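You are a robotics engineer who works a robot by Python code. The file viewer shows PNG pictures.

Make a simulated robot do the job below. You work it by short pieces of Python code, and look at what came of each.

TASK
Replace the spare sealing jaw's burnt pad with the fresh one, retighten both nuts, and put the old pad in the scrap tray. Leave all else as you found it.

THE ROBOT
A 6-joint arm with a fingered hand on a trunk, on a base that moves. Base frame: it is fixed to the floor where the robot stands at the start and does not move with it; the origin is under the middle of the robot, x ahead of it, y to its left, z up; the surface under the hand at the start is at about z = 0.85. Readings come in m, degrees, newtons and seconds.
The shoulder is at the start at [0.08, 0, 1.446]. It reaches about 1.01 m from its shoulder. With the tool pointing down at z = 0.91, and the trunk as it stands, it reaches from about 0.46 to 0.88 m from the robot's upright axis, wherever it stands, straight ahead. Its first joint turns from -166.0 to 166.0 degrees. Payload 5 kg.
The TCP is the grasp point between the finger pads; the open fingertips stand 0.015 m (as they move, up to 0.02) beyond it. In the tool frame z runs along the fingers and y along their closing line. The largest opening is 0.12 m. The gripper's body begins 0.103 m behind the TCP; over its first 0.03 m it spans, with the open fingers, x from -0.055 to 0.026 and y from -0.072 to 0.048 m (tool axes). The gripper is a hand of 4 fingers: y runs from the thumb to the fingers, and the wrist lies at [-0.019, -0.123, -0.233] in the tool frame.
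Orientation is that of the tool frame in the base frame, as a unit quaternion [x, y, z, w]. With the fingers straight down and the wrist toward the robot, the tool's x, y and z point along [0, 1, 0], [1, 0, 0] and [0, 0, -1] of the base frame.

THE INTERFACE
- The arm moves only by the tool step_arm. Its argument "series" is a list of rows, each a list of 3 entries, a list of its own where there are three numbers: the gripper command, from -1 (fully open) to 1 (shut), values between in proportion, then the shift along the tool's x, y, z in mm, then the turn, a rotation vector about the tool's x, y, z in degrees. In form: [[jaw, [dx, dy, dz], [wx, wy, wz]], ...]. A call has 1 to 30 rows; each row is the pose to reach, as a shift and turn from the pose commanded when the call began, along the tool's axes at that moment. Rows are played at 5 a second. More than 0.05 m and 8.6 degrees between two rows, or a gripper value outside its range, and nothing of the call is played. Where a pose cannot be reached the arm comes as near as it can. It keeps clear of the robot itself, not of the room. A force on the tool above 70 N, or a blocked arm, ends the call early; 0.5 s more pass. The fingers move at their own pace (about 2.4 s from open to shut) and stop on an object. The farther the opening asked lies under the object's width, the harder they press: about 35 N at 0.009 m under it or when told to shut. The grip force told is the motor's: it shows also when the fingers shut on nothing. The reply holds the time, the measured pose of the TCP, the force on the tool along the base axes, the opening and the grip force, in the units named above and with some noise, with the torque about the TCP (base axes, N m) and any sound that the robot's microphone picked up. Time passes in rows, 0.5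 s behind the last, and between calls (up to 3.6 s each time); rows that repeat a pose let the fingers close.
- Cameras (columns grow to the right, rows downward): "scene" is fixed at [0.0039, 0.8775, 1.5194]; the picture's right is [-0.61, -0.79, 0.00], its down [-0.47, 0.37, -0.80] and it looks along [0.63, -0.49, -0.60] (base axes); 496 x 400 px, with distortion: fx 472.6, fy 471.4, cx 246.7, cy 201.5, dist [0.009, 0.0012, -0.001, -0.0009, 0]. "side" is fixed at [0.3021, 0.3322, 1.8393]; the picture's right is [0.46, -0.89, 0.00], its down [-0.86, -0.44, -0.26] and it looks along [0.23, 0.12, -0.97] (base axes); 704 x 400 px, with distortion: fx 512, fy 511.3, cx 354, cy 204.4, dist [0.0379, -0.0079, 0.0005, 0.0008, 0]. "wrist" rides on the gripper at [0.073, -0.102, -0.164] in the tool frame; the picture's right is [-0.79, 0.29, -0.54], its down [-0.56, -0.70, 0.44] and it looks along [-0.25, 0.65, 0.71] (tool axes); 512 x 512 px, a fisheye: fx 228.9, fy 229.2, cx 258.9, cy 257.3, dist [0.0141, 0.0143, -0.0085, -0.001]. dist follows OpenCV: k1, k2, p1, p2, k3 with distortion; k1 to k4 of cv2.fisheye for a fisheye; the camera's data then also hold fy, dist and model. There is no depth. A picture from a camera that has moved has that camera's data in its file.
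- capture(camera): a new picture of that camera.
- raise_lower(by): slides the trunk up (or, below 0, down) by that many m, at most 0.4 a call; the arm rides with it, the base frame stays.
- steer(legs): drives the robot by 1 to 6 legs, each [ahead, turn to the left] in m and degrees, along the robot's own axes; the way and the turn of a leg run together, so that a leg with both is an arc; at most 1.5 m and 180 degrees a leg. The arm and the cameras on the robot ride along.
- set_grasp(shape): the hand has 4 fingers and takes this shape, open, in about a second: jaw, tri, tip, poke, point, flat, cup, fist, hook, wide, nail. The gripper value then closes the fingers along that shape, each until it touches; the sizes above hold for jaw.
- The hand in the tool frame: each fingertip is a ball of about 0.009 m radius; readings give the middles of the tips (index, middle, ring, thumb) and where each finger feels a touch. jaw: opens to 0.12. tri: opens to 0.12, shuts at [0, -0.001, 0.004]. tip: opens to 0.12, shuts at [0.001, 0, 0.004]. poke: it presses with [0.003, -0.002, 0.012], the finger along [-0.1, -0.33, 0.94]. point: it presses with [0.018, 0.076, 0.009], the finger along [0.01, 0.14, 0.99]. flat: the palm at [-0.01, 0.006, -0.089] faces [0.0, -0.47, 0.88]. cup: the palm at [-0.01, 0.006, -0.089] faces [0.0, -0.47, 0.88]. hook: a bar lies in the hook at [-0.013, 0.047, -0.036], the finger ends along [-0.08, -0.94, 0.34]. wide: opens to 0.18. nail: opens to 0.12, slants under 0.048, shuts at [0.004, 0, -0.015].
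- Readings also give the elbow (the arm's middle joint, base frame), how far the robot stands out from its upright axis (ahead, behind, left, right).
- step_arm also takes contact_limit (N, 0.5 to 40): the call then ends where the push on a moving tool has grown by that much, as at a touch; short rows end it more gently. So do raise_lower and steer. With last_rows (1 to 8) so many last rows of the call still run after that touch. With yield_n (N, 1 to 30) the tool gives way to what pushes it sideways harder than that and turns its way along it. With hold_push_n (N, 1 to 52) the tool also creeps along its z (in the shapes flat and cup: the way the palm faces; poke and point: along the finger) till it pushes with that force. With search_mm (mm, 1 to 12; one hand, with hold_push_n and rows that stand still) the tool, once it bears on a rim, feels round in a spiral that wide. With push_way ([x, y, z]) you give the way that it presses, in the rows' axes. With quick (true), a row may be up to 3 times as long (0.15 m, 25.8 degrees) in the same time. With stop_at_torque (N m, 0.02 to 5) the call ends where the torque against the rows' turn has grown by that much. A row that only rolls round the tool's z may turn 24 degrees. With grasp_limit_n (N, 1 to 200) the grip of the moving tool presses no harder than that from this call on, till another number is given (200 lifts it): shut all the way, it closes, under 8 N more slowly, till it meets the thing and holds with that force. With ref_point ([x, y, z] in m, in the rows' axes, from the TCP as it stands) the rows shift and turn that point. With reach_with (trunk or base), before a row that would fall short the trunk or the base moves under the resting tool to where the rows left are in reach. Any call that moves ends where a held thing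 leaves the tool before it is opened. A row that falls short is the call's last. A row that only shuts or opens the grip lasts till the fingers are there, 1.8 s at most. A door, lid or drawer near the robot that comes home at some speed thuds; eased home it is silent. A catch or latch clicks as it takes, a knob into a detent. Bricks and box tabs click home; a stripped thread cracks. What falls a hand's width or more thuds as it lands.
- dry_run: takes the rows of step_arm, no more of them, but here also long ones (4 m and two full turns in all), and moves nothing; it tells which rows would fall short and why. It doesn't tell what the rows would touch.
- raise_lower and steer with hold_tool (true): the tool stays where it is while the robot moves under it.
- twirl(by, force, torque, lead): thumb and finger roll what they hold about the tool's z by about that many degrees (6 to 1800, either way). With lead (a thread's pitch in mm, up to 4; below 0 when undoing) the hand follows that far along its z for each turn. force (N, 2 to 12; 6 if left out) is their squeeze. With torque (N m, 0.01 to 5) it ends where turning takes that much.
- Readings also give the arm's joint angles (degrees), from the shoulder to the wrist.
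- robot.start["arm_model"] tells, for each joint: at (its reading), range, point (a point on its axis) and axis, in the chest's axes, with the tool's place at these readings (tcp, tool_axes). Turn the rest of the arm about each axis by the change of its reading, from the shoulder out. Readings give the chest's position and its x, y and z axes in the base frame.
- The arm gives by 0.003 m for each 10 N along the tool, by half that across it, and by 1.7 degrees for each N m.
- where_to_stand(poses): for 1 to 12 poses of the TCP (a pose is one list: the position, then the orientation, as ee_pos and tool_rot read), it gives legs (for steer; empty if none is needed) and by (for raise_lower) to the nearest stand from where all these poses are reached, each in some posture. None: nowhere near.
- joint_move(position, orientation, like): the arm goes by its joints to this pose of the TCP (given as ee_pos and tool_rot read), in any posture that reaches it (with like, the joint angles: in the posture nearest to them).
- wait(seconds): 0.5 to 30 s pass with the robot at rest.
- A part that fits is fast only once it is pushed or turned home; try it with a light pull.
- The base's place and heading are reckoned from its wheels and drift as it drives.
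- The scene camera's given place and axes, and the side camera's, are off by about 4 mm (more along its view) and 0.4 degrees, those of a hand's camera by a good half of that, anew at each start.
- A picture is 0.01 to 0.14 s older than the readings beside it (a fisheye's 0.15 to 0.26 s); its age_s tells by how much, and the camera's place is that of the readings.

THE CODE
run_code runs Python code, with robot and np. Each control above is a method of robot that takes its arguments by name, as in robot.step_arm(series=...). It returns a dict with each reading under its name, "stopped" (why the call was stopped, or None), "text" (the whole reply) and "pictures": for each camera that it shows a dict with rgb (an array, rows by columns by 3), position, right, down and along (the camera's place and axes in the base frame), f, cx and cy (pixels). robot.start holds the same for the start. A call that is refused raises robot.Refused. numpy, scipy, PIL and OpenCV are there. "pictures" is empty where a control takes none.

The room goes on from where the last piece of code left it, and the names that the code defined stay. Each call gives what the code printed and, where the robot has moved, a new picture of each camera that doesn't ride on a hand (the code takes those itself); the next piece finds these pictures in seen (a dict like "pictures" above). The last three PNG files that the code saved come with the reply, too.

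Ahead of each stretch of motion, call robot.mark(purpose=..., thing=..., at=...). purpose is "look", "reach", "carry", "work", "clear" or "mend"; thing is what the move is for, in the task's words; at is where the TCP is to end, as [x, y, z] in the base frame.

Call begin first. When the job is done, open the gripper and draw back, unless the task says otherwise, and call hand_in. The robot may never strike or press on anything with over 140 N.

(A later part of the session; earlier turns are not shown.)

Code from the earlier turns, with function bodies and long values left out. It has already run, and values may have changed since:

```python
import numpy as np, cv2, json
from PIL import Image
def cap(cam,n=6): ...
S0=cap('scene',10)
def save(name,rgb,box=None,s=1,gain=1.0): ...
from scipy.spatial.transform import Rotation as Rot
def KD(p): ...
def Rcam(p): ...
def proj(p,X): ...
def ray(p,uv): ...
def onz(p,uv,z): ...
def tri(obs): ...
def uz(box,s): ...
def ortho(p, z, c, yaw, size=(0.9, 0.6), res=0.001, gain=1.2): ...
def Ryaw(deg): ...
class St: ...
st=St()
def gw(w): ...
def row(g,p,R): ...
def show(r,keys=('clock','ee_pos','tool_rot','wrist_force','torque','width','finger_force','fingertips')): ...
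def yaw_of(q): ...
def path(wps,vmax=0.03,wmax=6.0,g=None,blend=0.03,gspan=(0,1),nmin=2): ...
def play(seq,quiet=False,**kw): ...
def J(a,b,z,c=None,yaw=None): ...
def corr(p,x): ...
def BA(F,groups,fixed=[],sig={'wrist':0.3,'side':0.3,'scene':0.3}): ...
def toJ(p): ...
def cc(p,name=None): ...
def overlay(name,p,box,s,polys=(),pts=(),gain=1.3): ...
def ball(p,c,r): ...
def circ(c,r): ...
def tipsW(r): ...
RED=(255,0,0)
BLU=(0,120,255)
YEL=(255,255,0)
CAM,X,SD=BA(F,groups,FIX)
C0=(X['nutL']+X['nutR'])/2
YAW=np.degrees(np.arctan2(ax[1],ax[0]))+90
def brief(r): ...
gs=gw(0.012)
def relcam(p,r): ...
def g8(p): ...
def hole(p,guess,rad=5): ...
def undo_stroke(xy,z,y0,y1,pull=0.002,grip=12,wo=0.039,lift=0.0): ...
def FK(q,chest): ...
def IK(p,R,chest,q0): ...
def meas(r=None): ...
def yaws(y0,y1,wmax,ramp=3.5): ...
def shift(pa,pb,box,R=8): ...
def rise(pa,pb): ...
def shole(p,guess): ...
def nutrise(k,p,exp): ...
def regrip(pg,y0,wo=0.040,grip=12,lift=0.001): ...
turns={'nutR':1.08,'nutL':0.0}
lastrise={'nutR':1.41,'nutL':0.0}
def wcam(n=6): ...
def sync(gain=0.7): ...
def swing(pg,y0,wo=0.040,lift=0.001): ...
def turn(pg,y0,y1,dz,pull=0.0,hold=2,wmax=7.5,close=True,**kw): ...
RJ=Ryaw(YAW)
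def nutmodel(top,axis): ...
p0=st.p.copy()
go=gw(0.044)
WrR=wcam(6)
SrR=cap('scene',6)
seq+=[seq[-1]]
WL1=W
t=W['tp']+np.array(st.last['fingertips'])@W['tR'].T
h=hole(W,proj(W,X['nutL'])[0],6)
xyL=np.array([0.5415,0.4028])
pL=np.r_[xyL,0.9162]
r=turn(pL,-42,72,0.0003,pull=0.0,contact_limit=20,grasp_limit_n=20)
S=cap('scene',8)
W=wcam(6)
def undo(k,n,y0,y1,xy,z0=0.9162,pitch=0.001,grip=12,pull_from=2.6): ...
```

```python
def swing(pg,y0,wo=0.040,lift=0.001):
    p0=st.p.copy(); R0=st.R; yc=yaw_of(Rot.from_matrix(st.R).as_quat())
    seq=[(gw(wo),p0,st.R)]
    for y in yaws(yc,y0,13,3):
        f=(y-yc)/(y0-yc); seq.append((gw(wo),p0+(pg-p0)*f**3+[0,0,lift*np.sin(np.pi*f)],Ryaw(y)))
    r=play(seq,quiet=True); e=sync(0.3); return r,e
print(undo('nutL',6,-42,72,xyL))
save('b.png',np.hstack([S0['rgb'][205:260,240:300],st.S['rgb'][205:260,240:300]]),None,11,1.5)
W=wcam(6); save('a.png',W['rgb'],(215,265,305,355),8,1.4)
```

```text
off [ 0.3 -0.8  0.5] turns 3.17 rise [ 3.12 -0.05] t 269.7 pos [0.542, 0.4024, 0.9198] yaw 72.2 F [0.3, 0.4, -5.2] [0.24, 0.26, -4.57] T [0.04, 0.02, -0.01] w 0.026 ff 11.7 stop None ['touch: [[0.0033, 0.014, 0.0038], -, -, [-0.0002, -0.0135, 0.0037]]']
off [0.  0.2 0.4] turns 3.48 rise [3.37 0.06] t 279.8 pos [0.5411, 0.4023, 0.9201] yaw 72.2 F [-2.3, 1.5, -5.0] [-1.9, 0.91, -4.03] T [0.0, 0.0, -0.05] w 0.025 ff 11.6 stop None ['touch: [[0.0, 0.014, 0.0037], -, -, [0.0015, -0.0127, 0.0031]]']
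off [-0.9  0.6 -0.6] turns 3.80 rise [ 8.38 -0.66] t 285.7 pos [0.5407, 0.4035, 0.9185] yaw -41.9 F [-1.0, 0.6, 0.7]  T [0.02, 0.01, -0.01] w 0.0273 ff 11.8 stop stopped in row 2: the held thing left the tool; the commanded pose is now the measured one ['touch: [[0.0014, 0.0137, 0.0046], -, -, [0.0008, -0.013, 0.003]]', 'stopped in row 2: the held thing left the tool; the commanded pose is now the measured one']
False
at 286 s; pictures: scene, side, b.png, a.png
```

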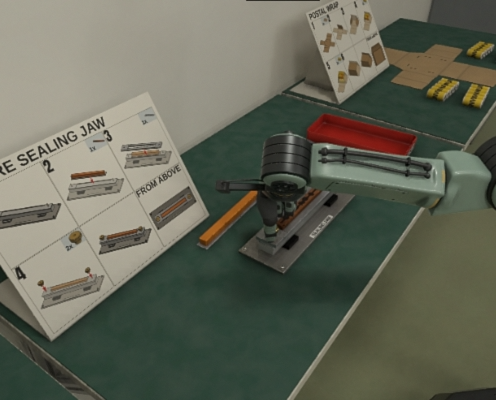

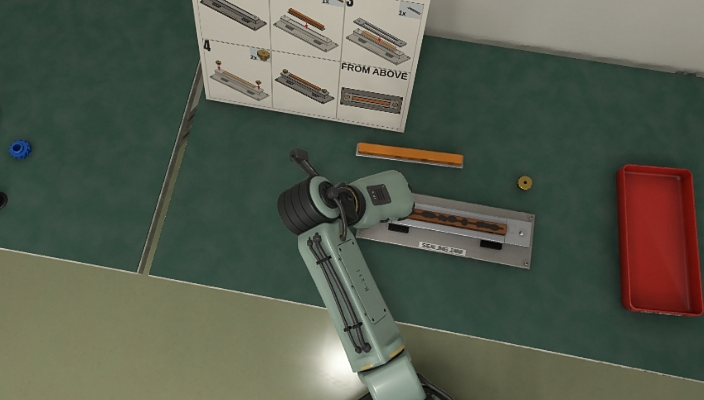

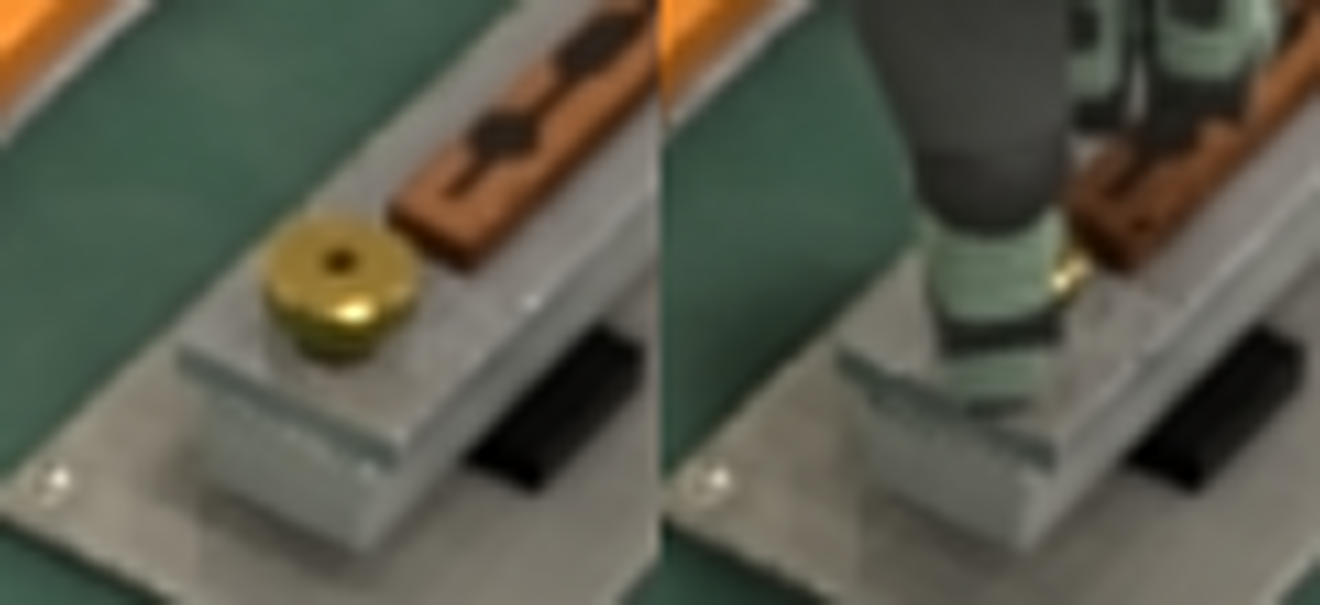

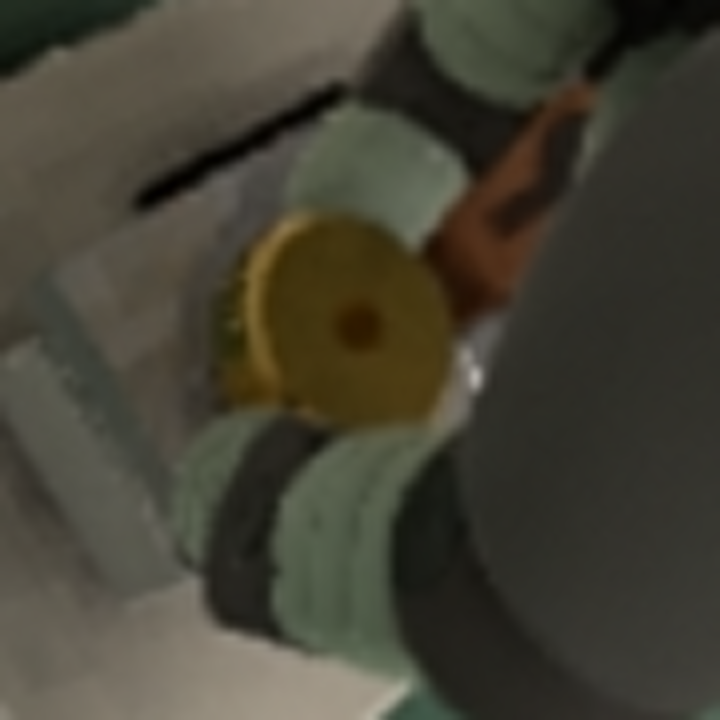

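```python
turns['nutL']=3.48; lastrise['nutL']=3.4
pg=np.r_[xyL,0.9190]
r=turn(pg,-42,72,0.0003,pull=0.0027,hold=2,wmax=6.5,close=False,contact_limit=18); brief(r)
turns['nutL']+=114/360
S=cap('scene',8); st.S=S; ri=nutrise('nutL',S,4.6); print(ri)
save('b.png',np.hstack([S0['rgb'][205:260,240:300],st.S['rgb'][205:260,240:300]]),None,11,1.5)
W=wcam(6); save('a.png',W['rgb'],(215,265,305,355),8,1.4)
```

```text
Traceback (most recent call last):
  File "code36", line 4, in <module>
    r=turn(pg,-42,72,0.0003,pull=0.0027,hold=2,wmax=6.5,close=False,contact_limit=18); brief(r)
  File "code27", line 17, in turn
    return play(seq,quiet=True,**kw)
  File "code5", line 50, in play
    r=robot.step_arm(series=rows,**kw)
Refused: row 1 steps farther than a row can; nothing moved
at 286 s; pictures: scene, side
```

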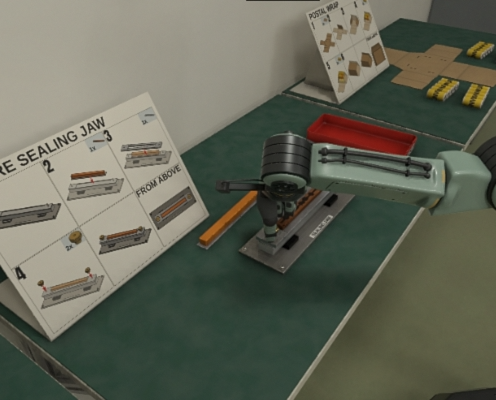

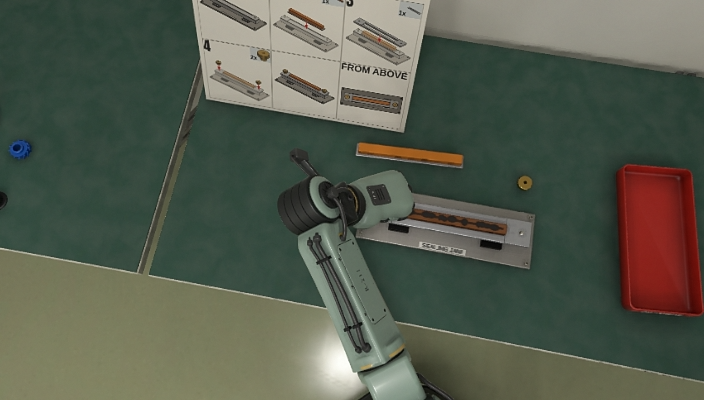

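```python
def play(seq,quiet=False,**kw):
    rows=[row(*x) for x in seq]
    r=robot.step_arm(series=rows,**kw); st.last=r
    st.g=seq[-1][0]
    if r['stopped'] or 'hold_push_n' in kw or 'yield_n' in kw or 'out of reach' in r['text']:
        st.p,st.R=meas(r)
    else:
        st.p=np.array(seq[-1][1],float); st.R=seq[-1][2]
    st.log.append((st.p.copy(),r))
    if not quiet: print(r['text']); print('cmd',np.round(st.p,4),'meas-cmd mm',np.round((np.array(r['ee_pos'])-st.p)*1000,1),'yaw',round(yaw_of(r['tool_rot']),2))
    return r
st.p,st.R=meas(); print(st.p)
pg=np.r_[xyL,st.p[2]]
r=turn(pg,-42,72,0.0003,pull=0.0027,hold=2,wmax=6.5,close=False,contact_limit=18); brief(r)
turns['nutL']+=114/360
S=cap('scene',8); st.S=S; ri=nutrise('nutL',S,4.6); print(ri)
save('b.png',np.hstack([S0['rgb'][205:260,240:300],st.S['rgb'][205:260,240:300]]),None,11,1.5)
W=wcam(6); save('a.png',W['rgb'],(215,265,305,355),8,1.4)
```

```text
[0.54016701 0.40387879 0.91902016]
t 290.5 pos [0.5415, 0.4008, 0.9199] yaw 71.8 F [-3.4, -0.1, -4.1] [-3.44, 0.07, -3.63] T [0.0, -0.01, -0.02] w 0.0272 ff 12.1 stop None ['touch: [[0.0006, 0.0149, 0.0037], -, -, [0.0007, -0.013, 0.0028]]']
(3.6278808178156305, 0.0600212694005238)
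at 291 s; pictures: scene, side, b.png, a.png
```

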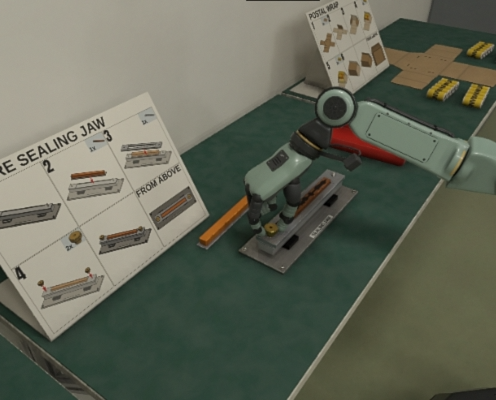

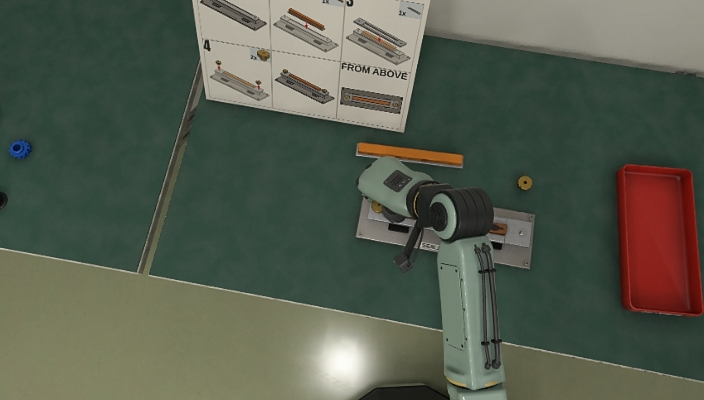

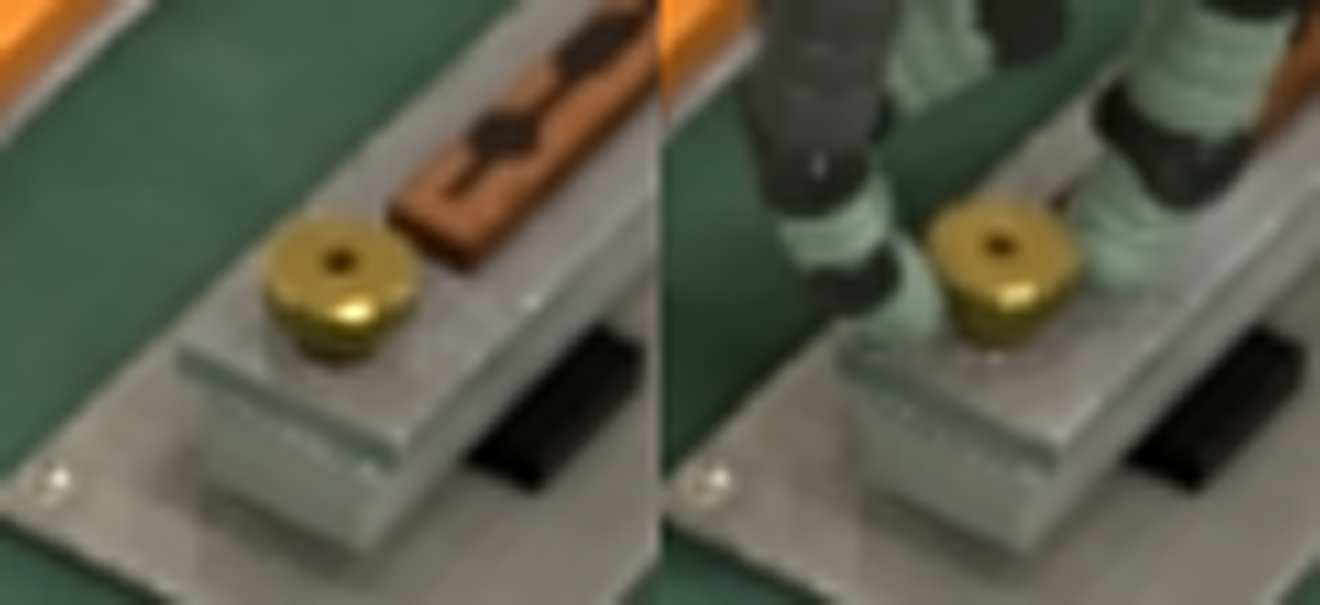

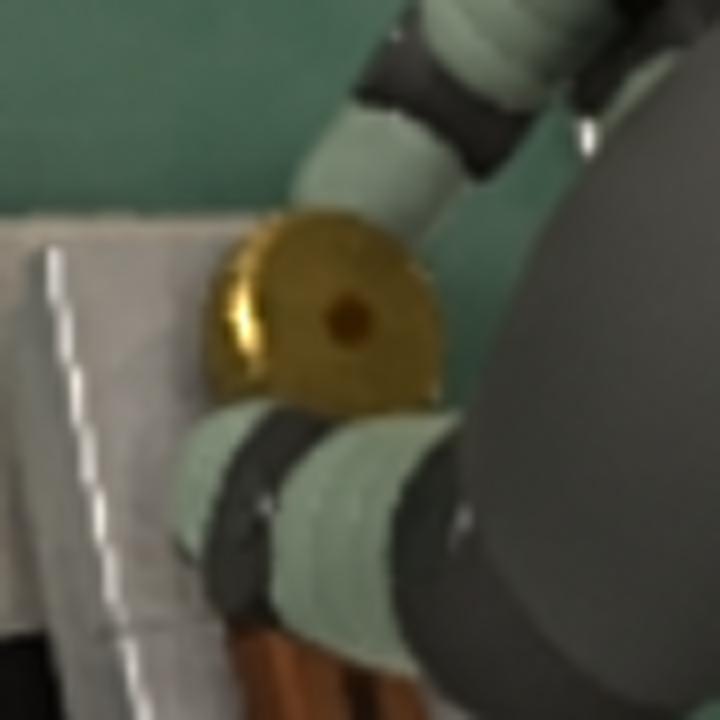

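```python
lastrise['nutL']=3.7
def undo1(k,y0,y1,xy,grip=9):
    pg=np.array([xy[0],xy[1],0.9162+turns[k]*0.001])
    r,e=swing(pg,y0); print('off',np.round(e*1000,1),end=' ')
    if r['stopped']: brief(r); return False
    r=turn(pg,y0,y1,0.0003,pull=0.0027,hold=2,wmax=5.5,contact_limit=18,grasp_limit_n=grip)
    turns[k]+=(y1-y0)/360
    S=cap('scene',8); st.S=S; ri=nutrise(k,S,lastrise[k]+1.5)
    print('turns %.2f'%turns[k],'rise',np.round(ri,2),end=' '); brief(r)
    jump=ri[0]-lastrise[k]; lastrise[k]=ri[0]
    return not(r['stopped'] or r['mean force'][2]>-1.1 or jump>1.4)
for i in range(2):
    if not undo1('nutL',-42,72,xyL): break
save('b.png',np.hstack([S0['rgb'][205:260,240:300],st.S['rgb'][205:260,240:300]]),None,11,1.5)
W=wcam(6); save('a.png',W['rgb'],(215,265,305,355),8,1.4)
```

```text
off [1.  0.2 1.3] turns 4.11 rise [ 4.16 -0.03] t 301.6 pos [0.5419, 0.4034, 0.9212] yaw 72.4 F [-1.2, 3.6, -2.7] [-1.54, 2.87, -2.49] T [0.03, -0.02, 0.0] w 0.0209 ff 9.3 stop None ['touch: [[0.0025, 0.014, 0.0045], -, -, [-0.0004, -0.0145, 0.0029]]']
off [ 0.1 -0.   0.7] turns 4.43 rise [7.76 0.23] t 312.5 pos [0.5419, 0.4028, 0.9221] yaw 72.1 F [-0.1, -0.9, -1.0] [-0.11, 0.34, -0.71] T [-0.01, -0.01, -0.04] w 0.0242 ff 8.8 stop None ['touch: [[0.0009, 0.0143, 0.0042], -, -, [0.0003, -0.0138, 0.0037]]']
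at 313 s; pictures: scene, side, b.png, a.png
```

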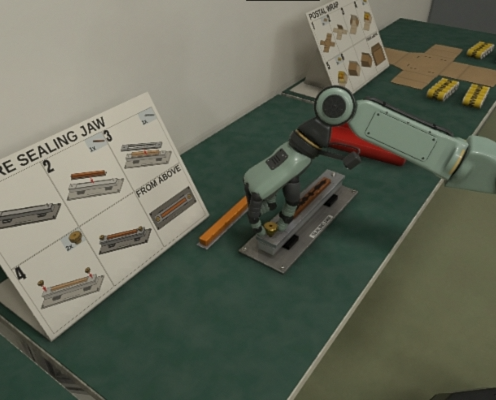

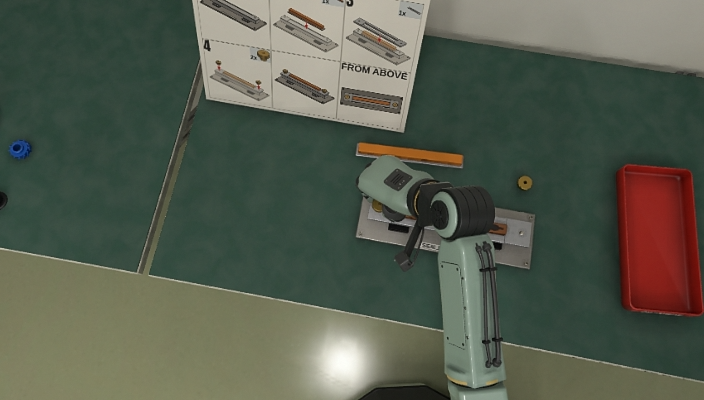

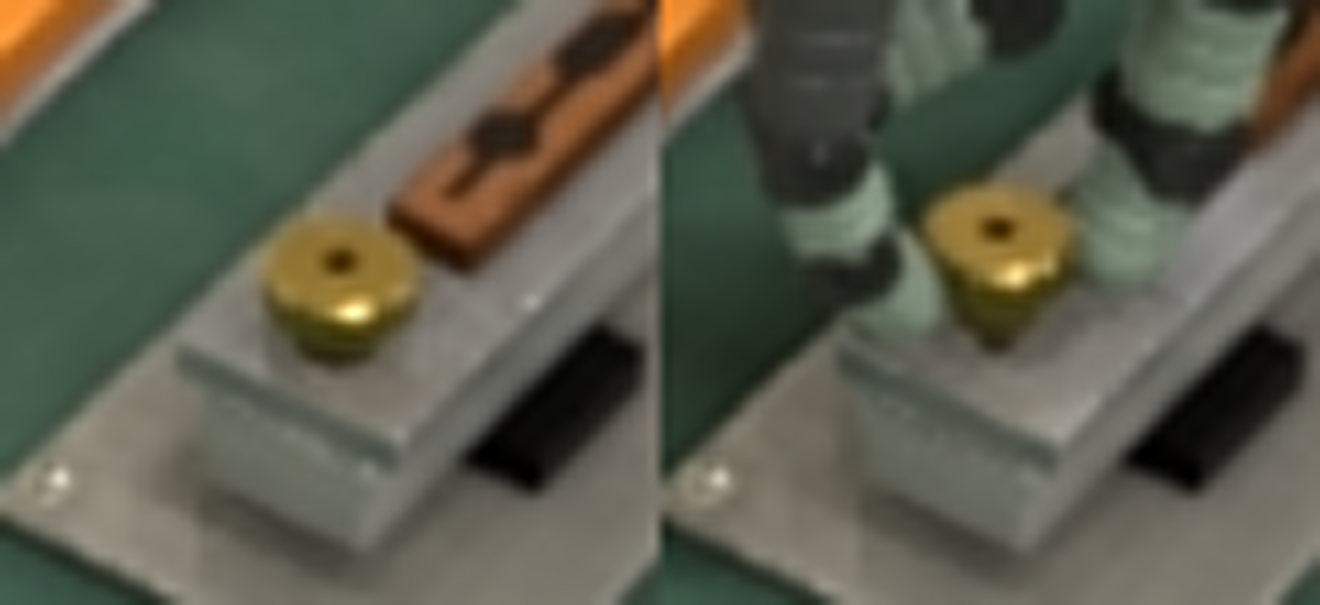

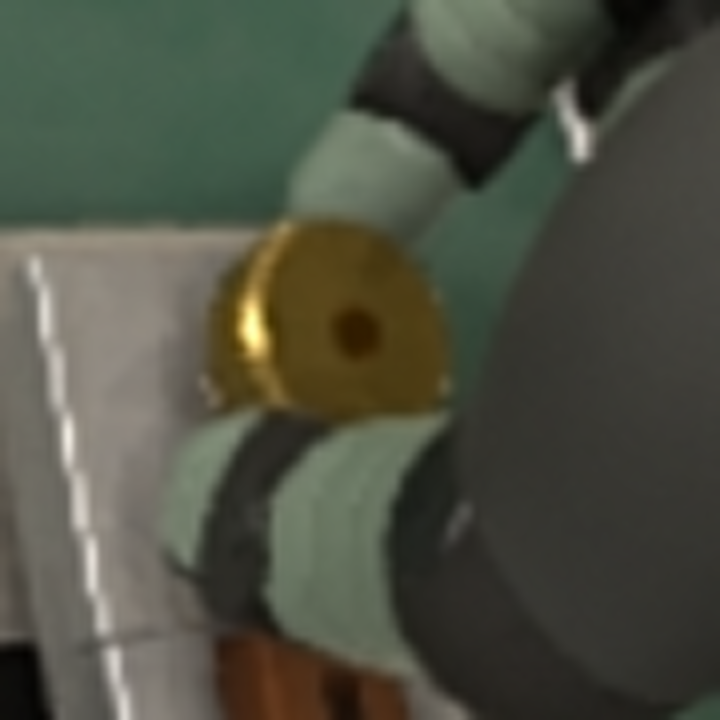

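```python
restL=J(-0.228,0.0,0.868)
robot.mark(purpose='carry',thing='left nut (to the table)',at=list(restL))
p0=st.p.copy()
seq=path([(p0+[0,0,0.024],Ryaw(70)),(np.r_[restL[:2],0.94],Ryaw(YAW+12)),(np.r_[restL[:2],0.874],RJ)],vmax=0.02,wmax=8,g=gs,blend=0.025)
print(len(seq)); r=play(seq,quiet=True,grasp_limit_n=6); brief(r)
if not r['stopped']:
    print(sync(0.5)); p0=st.p.copy()
    zs=[0.8715,0.870,0.8688,0.8678,0.8668,0.8658,0.8648,0.8638,0.8628,0.862]
    r=play([(gs,np.r_[p0[:2],z],RJ) for z in zs],quiet=True,contact_limit=2.0); brief(r)
W=wcam(4); save('a.png',W['rgb'],(215,265,305,355),8,1.4)
```

```text
13
t 315.4 pos [0.5144, 0.4902, 0.8733] yaw 16.8 F [-0.4, 0.3, -0.7]  T [-0.03, -0.02, 0.01] w 0.0233 ff 6.4 stop None ['touch: [[0.0028, 0.0132, 0.0046], -, -, [0.0001, -0.0135, 0.004]]']
[-4.31232710e-04 -7.78544979e-04 -6.03716282e-05]
t 317.6 pos [0.515, 0.4902, 0.8664] yaw 16.3 F [1.5, 0.1, 0.5]  T [0.02, -0.01, 0.03] w 0.0232 ff 5.7 stop stopped in row 8: the force on the tool changed by as much as was asked; the commanded pose now lies on the row's line, as far along as the tool got ['touch: [[0.0037, 0.0138, 0.0063], -, -, [-0.0001, -0.014, 0.0034]]', "stopped in row 8: the force on the tool changed by as much as was asked; the commanded pose now lies on the row's line, as far along as the tool got"]
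at 318 s; pictures: scene, side, a.png
```

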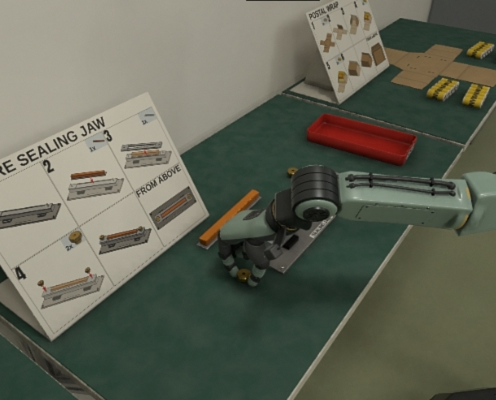

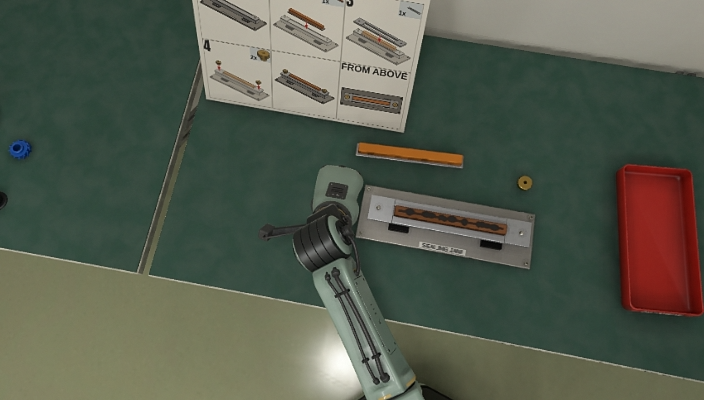

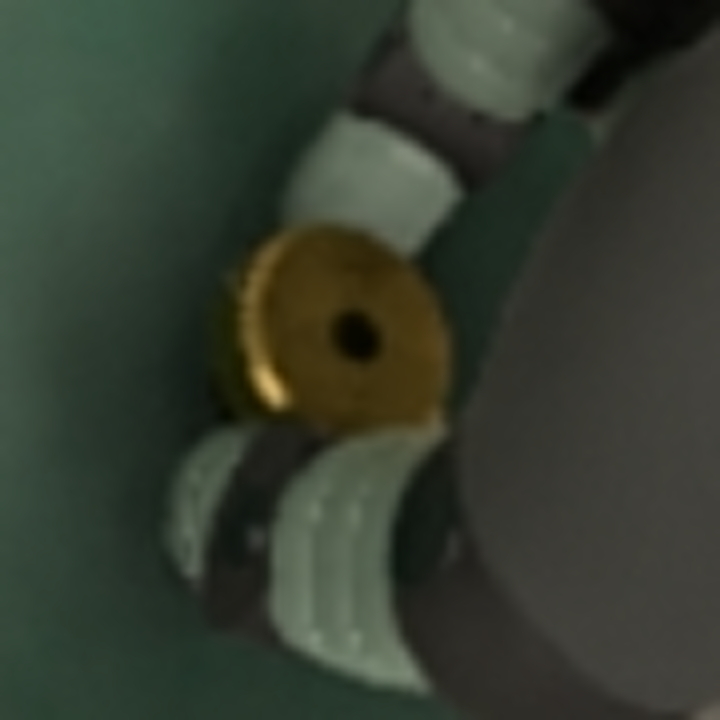

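```python
SA=cap('scene',10); SA['name']='scene'; DA=cap('side',10); DA['name']='side'
save('a.png',SA['rgb'],(295,100,430,180),9,1.6)
save('b.png',DA['rgb'],(600,155,704,325),6,1.4)
save('c.png',DA['rgb'],(350,175,550,280),7,1.3)
```

```text
at 318 s; pictures: a.png, b.png, c.png
```

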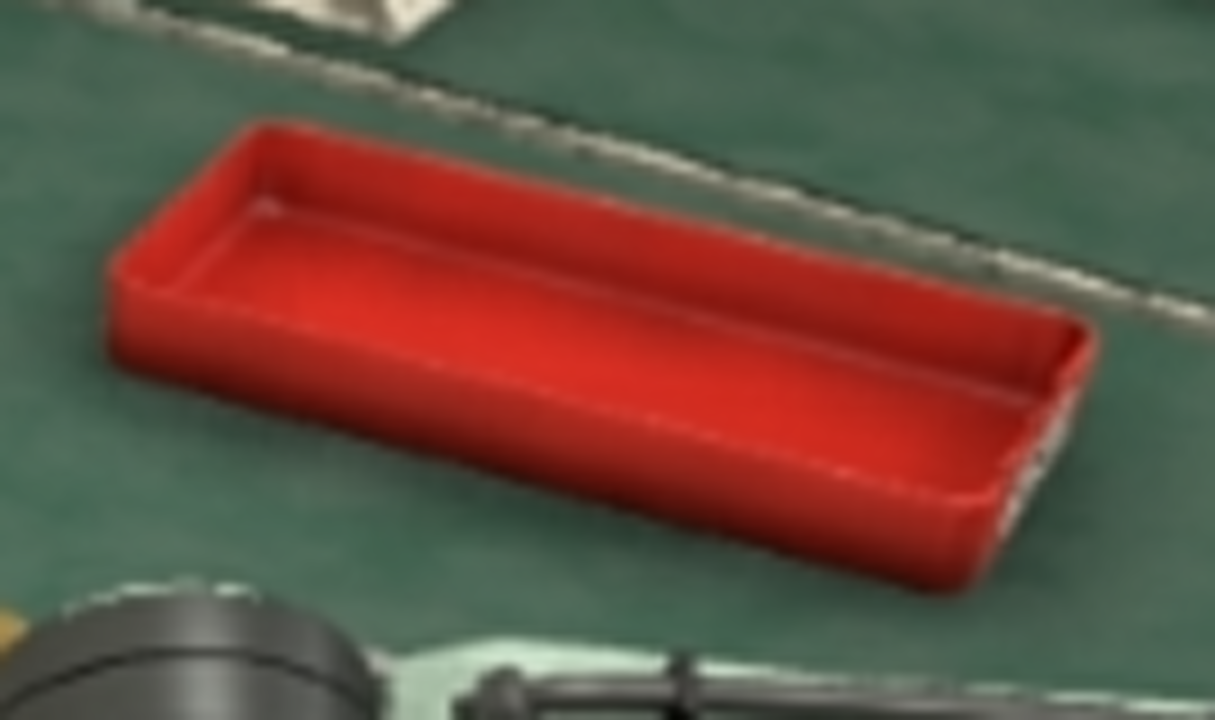

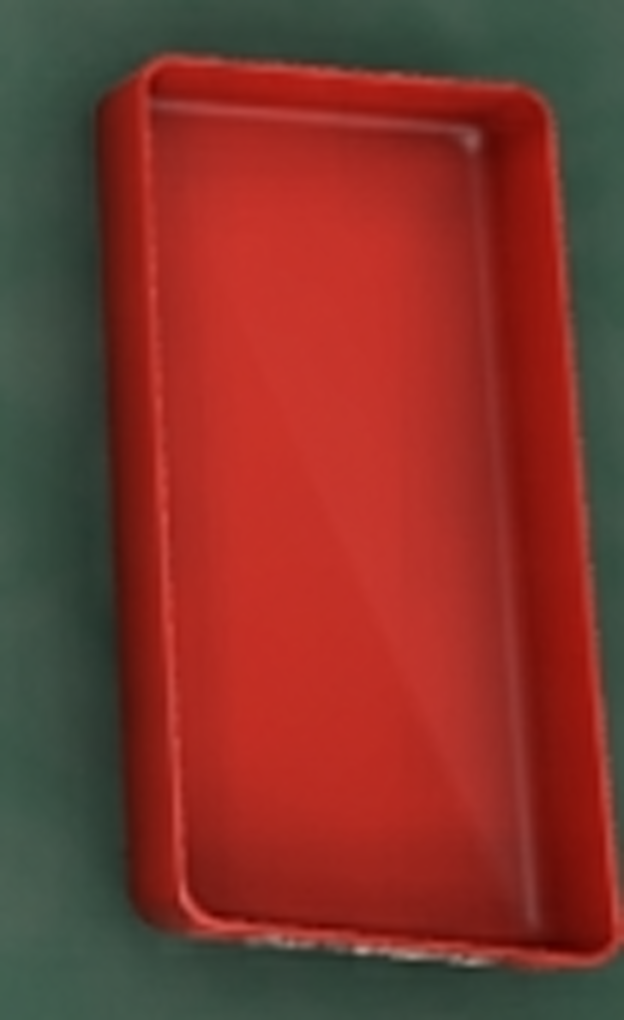

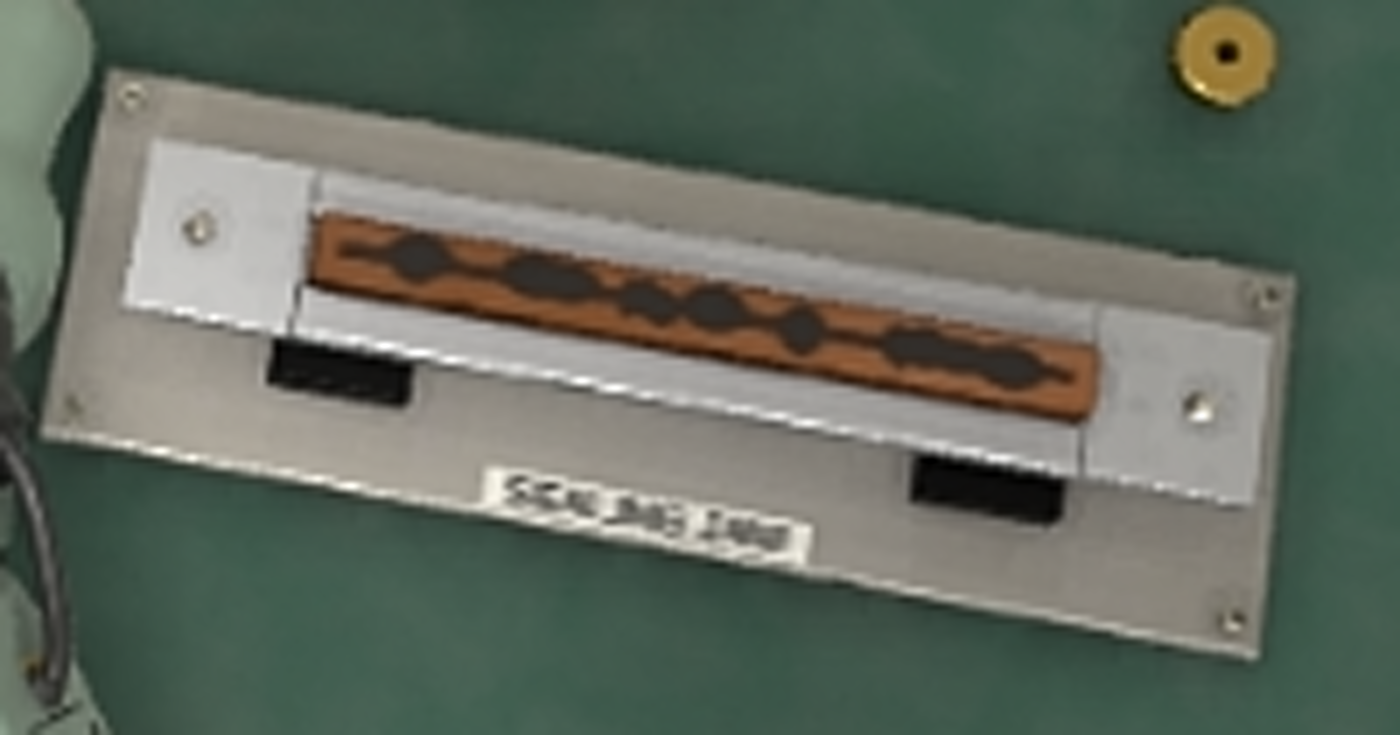

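```python
sa=uz((295,100),9); db=uz((600,155),6); SAc=cc(SA); DAc=cc(DA)
cor={'FL':((112,272),(153,62)),'FR':((262,123),(545,95)),'NR':((1094,330),(615,957)),'NL':((975,499),(192,920))}
TR={}
for k,(a_,b_) in cor.items():
    TR[k],e=tri([(SAc,sa(*a_)),(DAc,db(*b_))]); print(k,np.round(TR[k],4),np.round(toJ(TR[k])*1000,1),e)
tc=np.mean(list(TR.values()),0); dv=(TR['FL']+TR['FR']-TR['NL']-TR['NR'])/2; tyaw=np.degrees(np.arctan2(dv[1],dv[0])); print(tc,tyaw,np.linalg.norm(dv),np.linalg.norm(TR['FL']-TR['FR']))
def rect(c,yaw,la,lb,z):
    return np.array([J(sa_*la/2,sb_*lb/2,z,c,yaw) for sa_,sb_ in [(-1,-1),(1,-1),(1,1),(-1,1),(-1,-1)]])
def dens(P,n=25): return np.vstack([np.linspace(P[i],P[i+1],n) for i in range(len(P)-1)])
pol=[(dens(rect(tc,tyaw,0.130,0.283,tc[2])),YEL),(dens(rect(tc,tyaw,0.130,0.283,0.848)),BLU)]
overlay('a.png',SAc,(295,100,430,180),9,pol,gain=1.6)
overlay('b.png',DAc,(600,155,704,325),6,pol,gain=1.4)
pol=[(dens(rect(C0,YAW,0.304,0.048,0.8968)),YEL),(dens(rect(C0,YAW,0.304,0.048,0.8908)),BLU)]
a1=overlay(None,cc(S0),(240,205,300,260),11,pol,gain=1.5); a2=overlay(None,WL1,(195,290,250,345),11,pol,gain=2.0)
Image.fromarray(np.hstack([a1,a2])).save('c.png')
```

```text
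FL [0.8442 0.0131 0.8805] [324.5 178.  880.5] [array([0.1, 0. ]), array([-0. , -0.1])]
FR [ 0.8917 -0.102   0.8786] [448.4 190.5 878.6] [array([0.3, 0.1]), array([-0.1, -0.5])]
NR [ 0.6346 -0.2039  0.8788] [472.4 -85.  878.8] [array([-0., -0.]), array([0., 0.])]
NL [ 0.5878 -0.0869  0.8831] [346.9 -96.3 883.1] [array([0.8, 0.2]), array([-0.2, -1.2])]
[ 0.73958253 -0.0949509   0.88025672] 21.463198366985843 0.2758525978104571 0.12453101332738076
at 318 s; pictures: a.png, b.png, c.png
```

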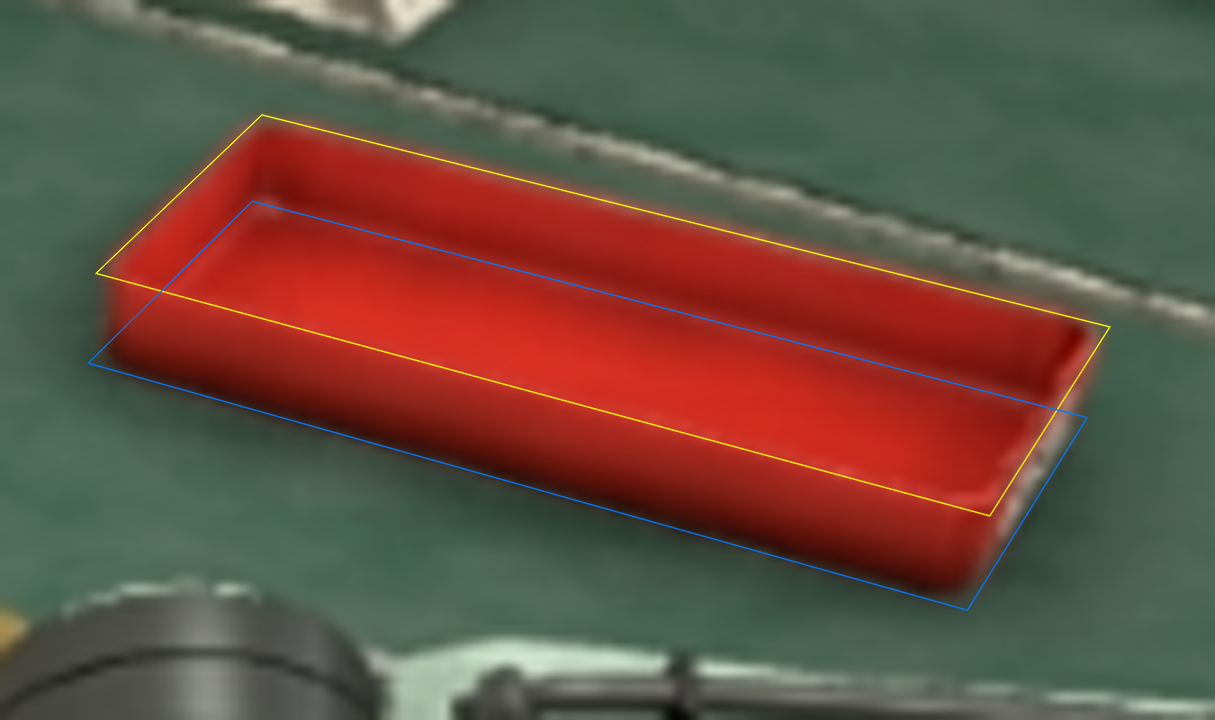

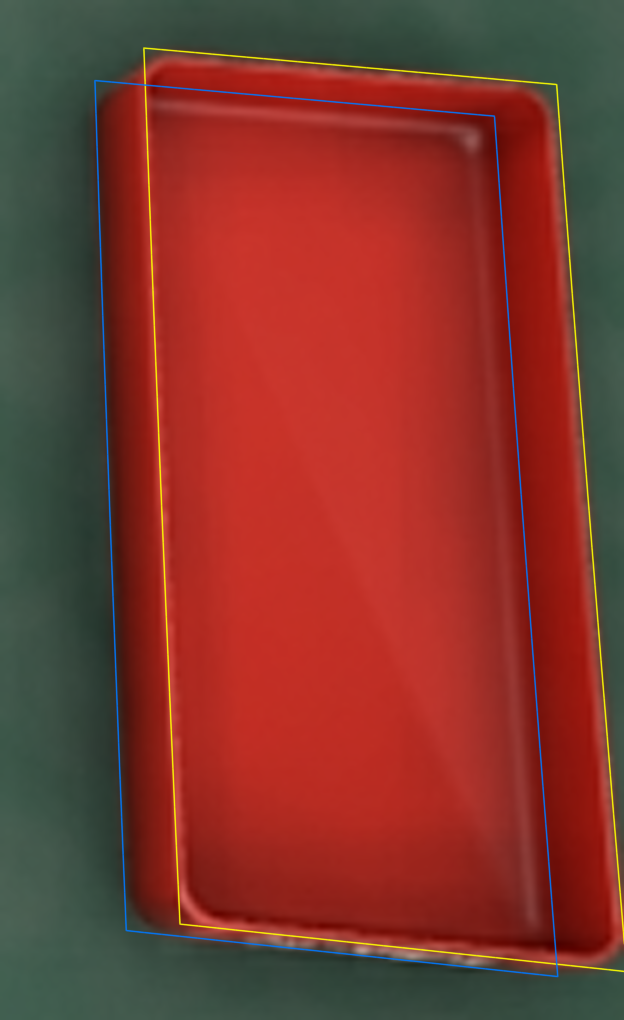

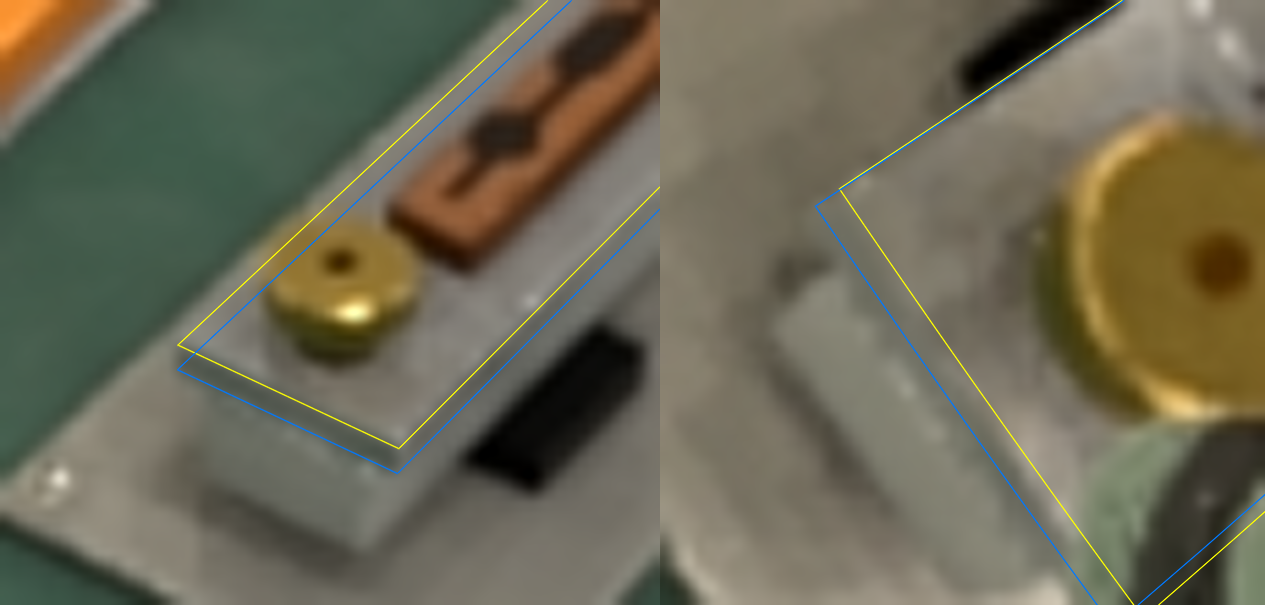

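```python
robot.mark(purpose='clear',thing='left nut',at=[float(st.p[0]),float(st.p[1]),0.94])
p0=st.p.copy(); go=gw(0.044)
r=play([(gw(0.034),p0,RJ),(go,p0,RJ)],quiet=True); brief(r); print(sync(0.6))
WrL=wcam(6)
pF=J(0,0,0.8978)
robot.mark(purpose='reach',thing='clamp frame',at=list(pF))
seq=path([(np.r_[p0[:2],0.95],RJ),(J(0,0,0.945),RJ)],vmax=0.03,g=gw(0.08),blend=0.04,gspan=(0.3,1))
r=play(seq,quiet=True); brief(r)
r=robot.set_grasp(shape='tri'); st.last=r; st.g=-1; print(r['text']); print(sync(0.6))
WF0=wcam(8)
save('a.png',WrL['rgb'],(215,265,305,355),6,1.4)
pol=[(dens(rect(C0,YAW,0.304,0.048,0.8968)),YEL)]
overlay('b.png',WF0,(60,170,420,430),3.6,pol,pts=[(X[k],RED) for k in X],gain=1.3);
```

```text
t 319.1 pos [0.5153, 0.4904, 0.8663] yaw 16.8 F [0.4, 0.0, 0.3]  T [0.01, 0.01, 0.04] w 0.043 ff 0.0 stop None []
[ 4.14958691e-04 -4.83995148e-04 -1.83034845e-05]
t 322.2 pos [0.5807, 0.2727, 0.9445] yaw 16.8 F [-0.4, 0.3, 0.1]  T [0.01, 0.0, 0.02] w 0.0806 ff 0.0 stop None []
clock: 323.1
ee_pos: [0.5807, 0.2729, 0.9445]
tool_rot: [0.596, 0.803, 0.001, 0.001]
wrist_force: [0.2, 0.2, 0.4]
torque: [0.04, 0.02, -0.03]
width: 0.1179
finger_force: 0.0
shape: tri
fingertips: [[0.0109, 0.0662, 0.004], [-0.0113, 0.0622, 0.0058], [-0.033, -0.0082, -0.0657], [0.0, -0.069, 0.0017]]
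joint angles: [-29.4, 11.9, 0.0, 103.8, -7.7, -79.3, 11.5]
elbow: [0.1866, 0.0623, 1.0659]
trunk travel left (down, up): [-0.735, 0.105]
robot x, y, heading: [-0.0001, 0.0015, 0.1]
stands out: [0.673, 0.296, 0.338, 0.338]
chest position: [-0.0003, 0.0011, 1.4549]
chest axes: [[1.0, -0.0015, 0.0], [0.0015, 1.0, -0.0001], [0.0, 0.0001, 1.0]]
[-0.00037846 -0.00020693 -0.00019101]
at 323 s; pictures: scene, side, a.png, b.png
```

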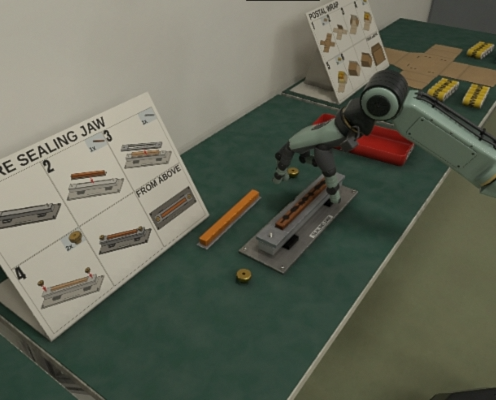

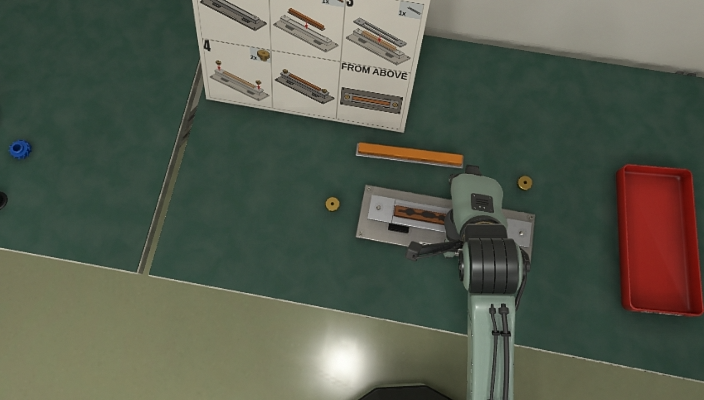

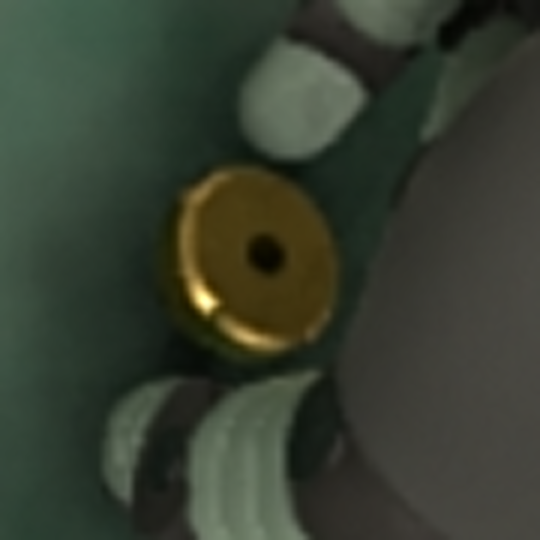

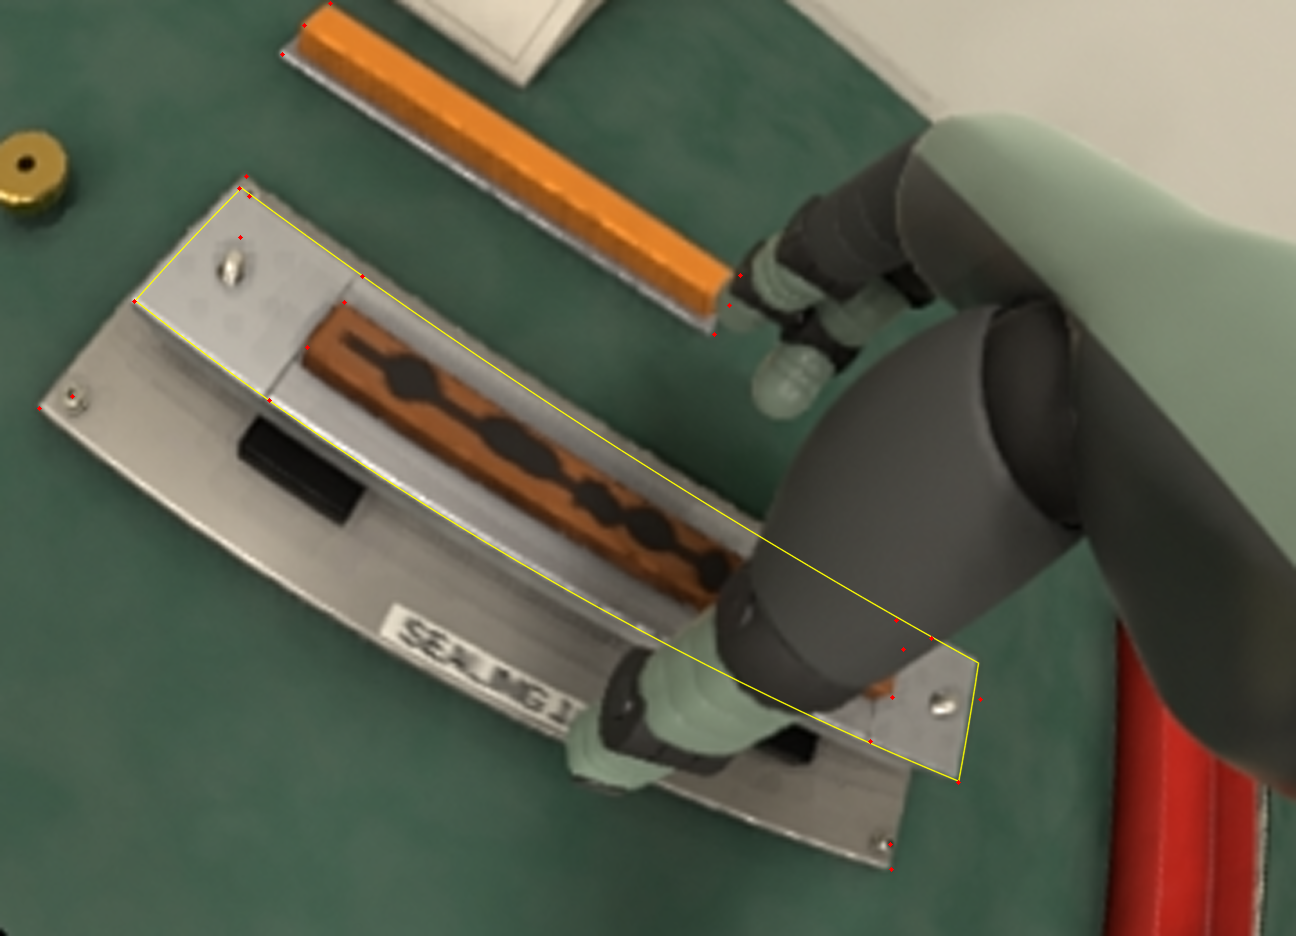

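```python
seq=path([(pF,RJ)],vmax=0.009,g=gw(0.062),gspan=(0,0.8))
r=play(seq,quiet=True); brief(r); print(r['fingertips']); print(sync(0.5))
WF1=wcam(8)
gf=gw(0.03)
r=play([(gw(0.056),pF,RJ),(gf,pF,RJ),(gf,pF,RJ)],quiet=True,grasp_limit_n=16); brief(r); print(r['fingertips'])
WF2=wcam(8); t=WF2['tp']+np.array(r['fingertips'])@WF2['tR'].T
overlay('b.png',WF2,(60,130,420,430),3.6,pol+[(ball(WF2,x,0.009),RED) for x in t[[0,1,3]]],pts=[(X[k],RED) for k in X],gain=1.3);
S=cap('scene',8); save('a.png',S['rgb'],(245,160,355,260),9,1.5)
```

```text
t 325.0 pos [0.5821, 0.2733, 0.8975] yaw 16.8 F [1.0, -0.3, 0.6]  T [0.01, 0.04, -0.01] w 0.0625 ff 0.0 stop None []
[[0.0108, 0.0394, 0.0053], [-0.0103, 0.0408, 0.0051], [-0.033, -0.0082, -0.0657], [0.0005, -0.0415, 0.0033]]
[ 1.32545472e-03  1.55723713e-03 -4.30201849e-05]
t 326.9 pos [0.5811, 0.2718, 0.8979] yaw 16.7 F [0.5, 0.1, -0.2] [0.23, 0.47, 0.43] T [-0.01, -0.01, -0.01] w 0.0417 ff 16.3 stop None ['touch: [[0.0114, 0.0227, 0.0051], [-0.0106, 0.0228, 0.0035], -, [0.0002, -0.0254, 0.0034]]']
[[0.0123, 0.0287, 0.0048], [-0.0105, 0.0295, 0.0054], [-0.0328, -0.007, -0.0741], [0.0002, -0.0317, 0.0035]]
at 327 s; pictures: scene, side, b.png, a.png
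```

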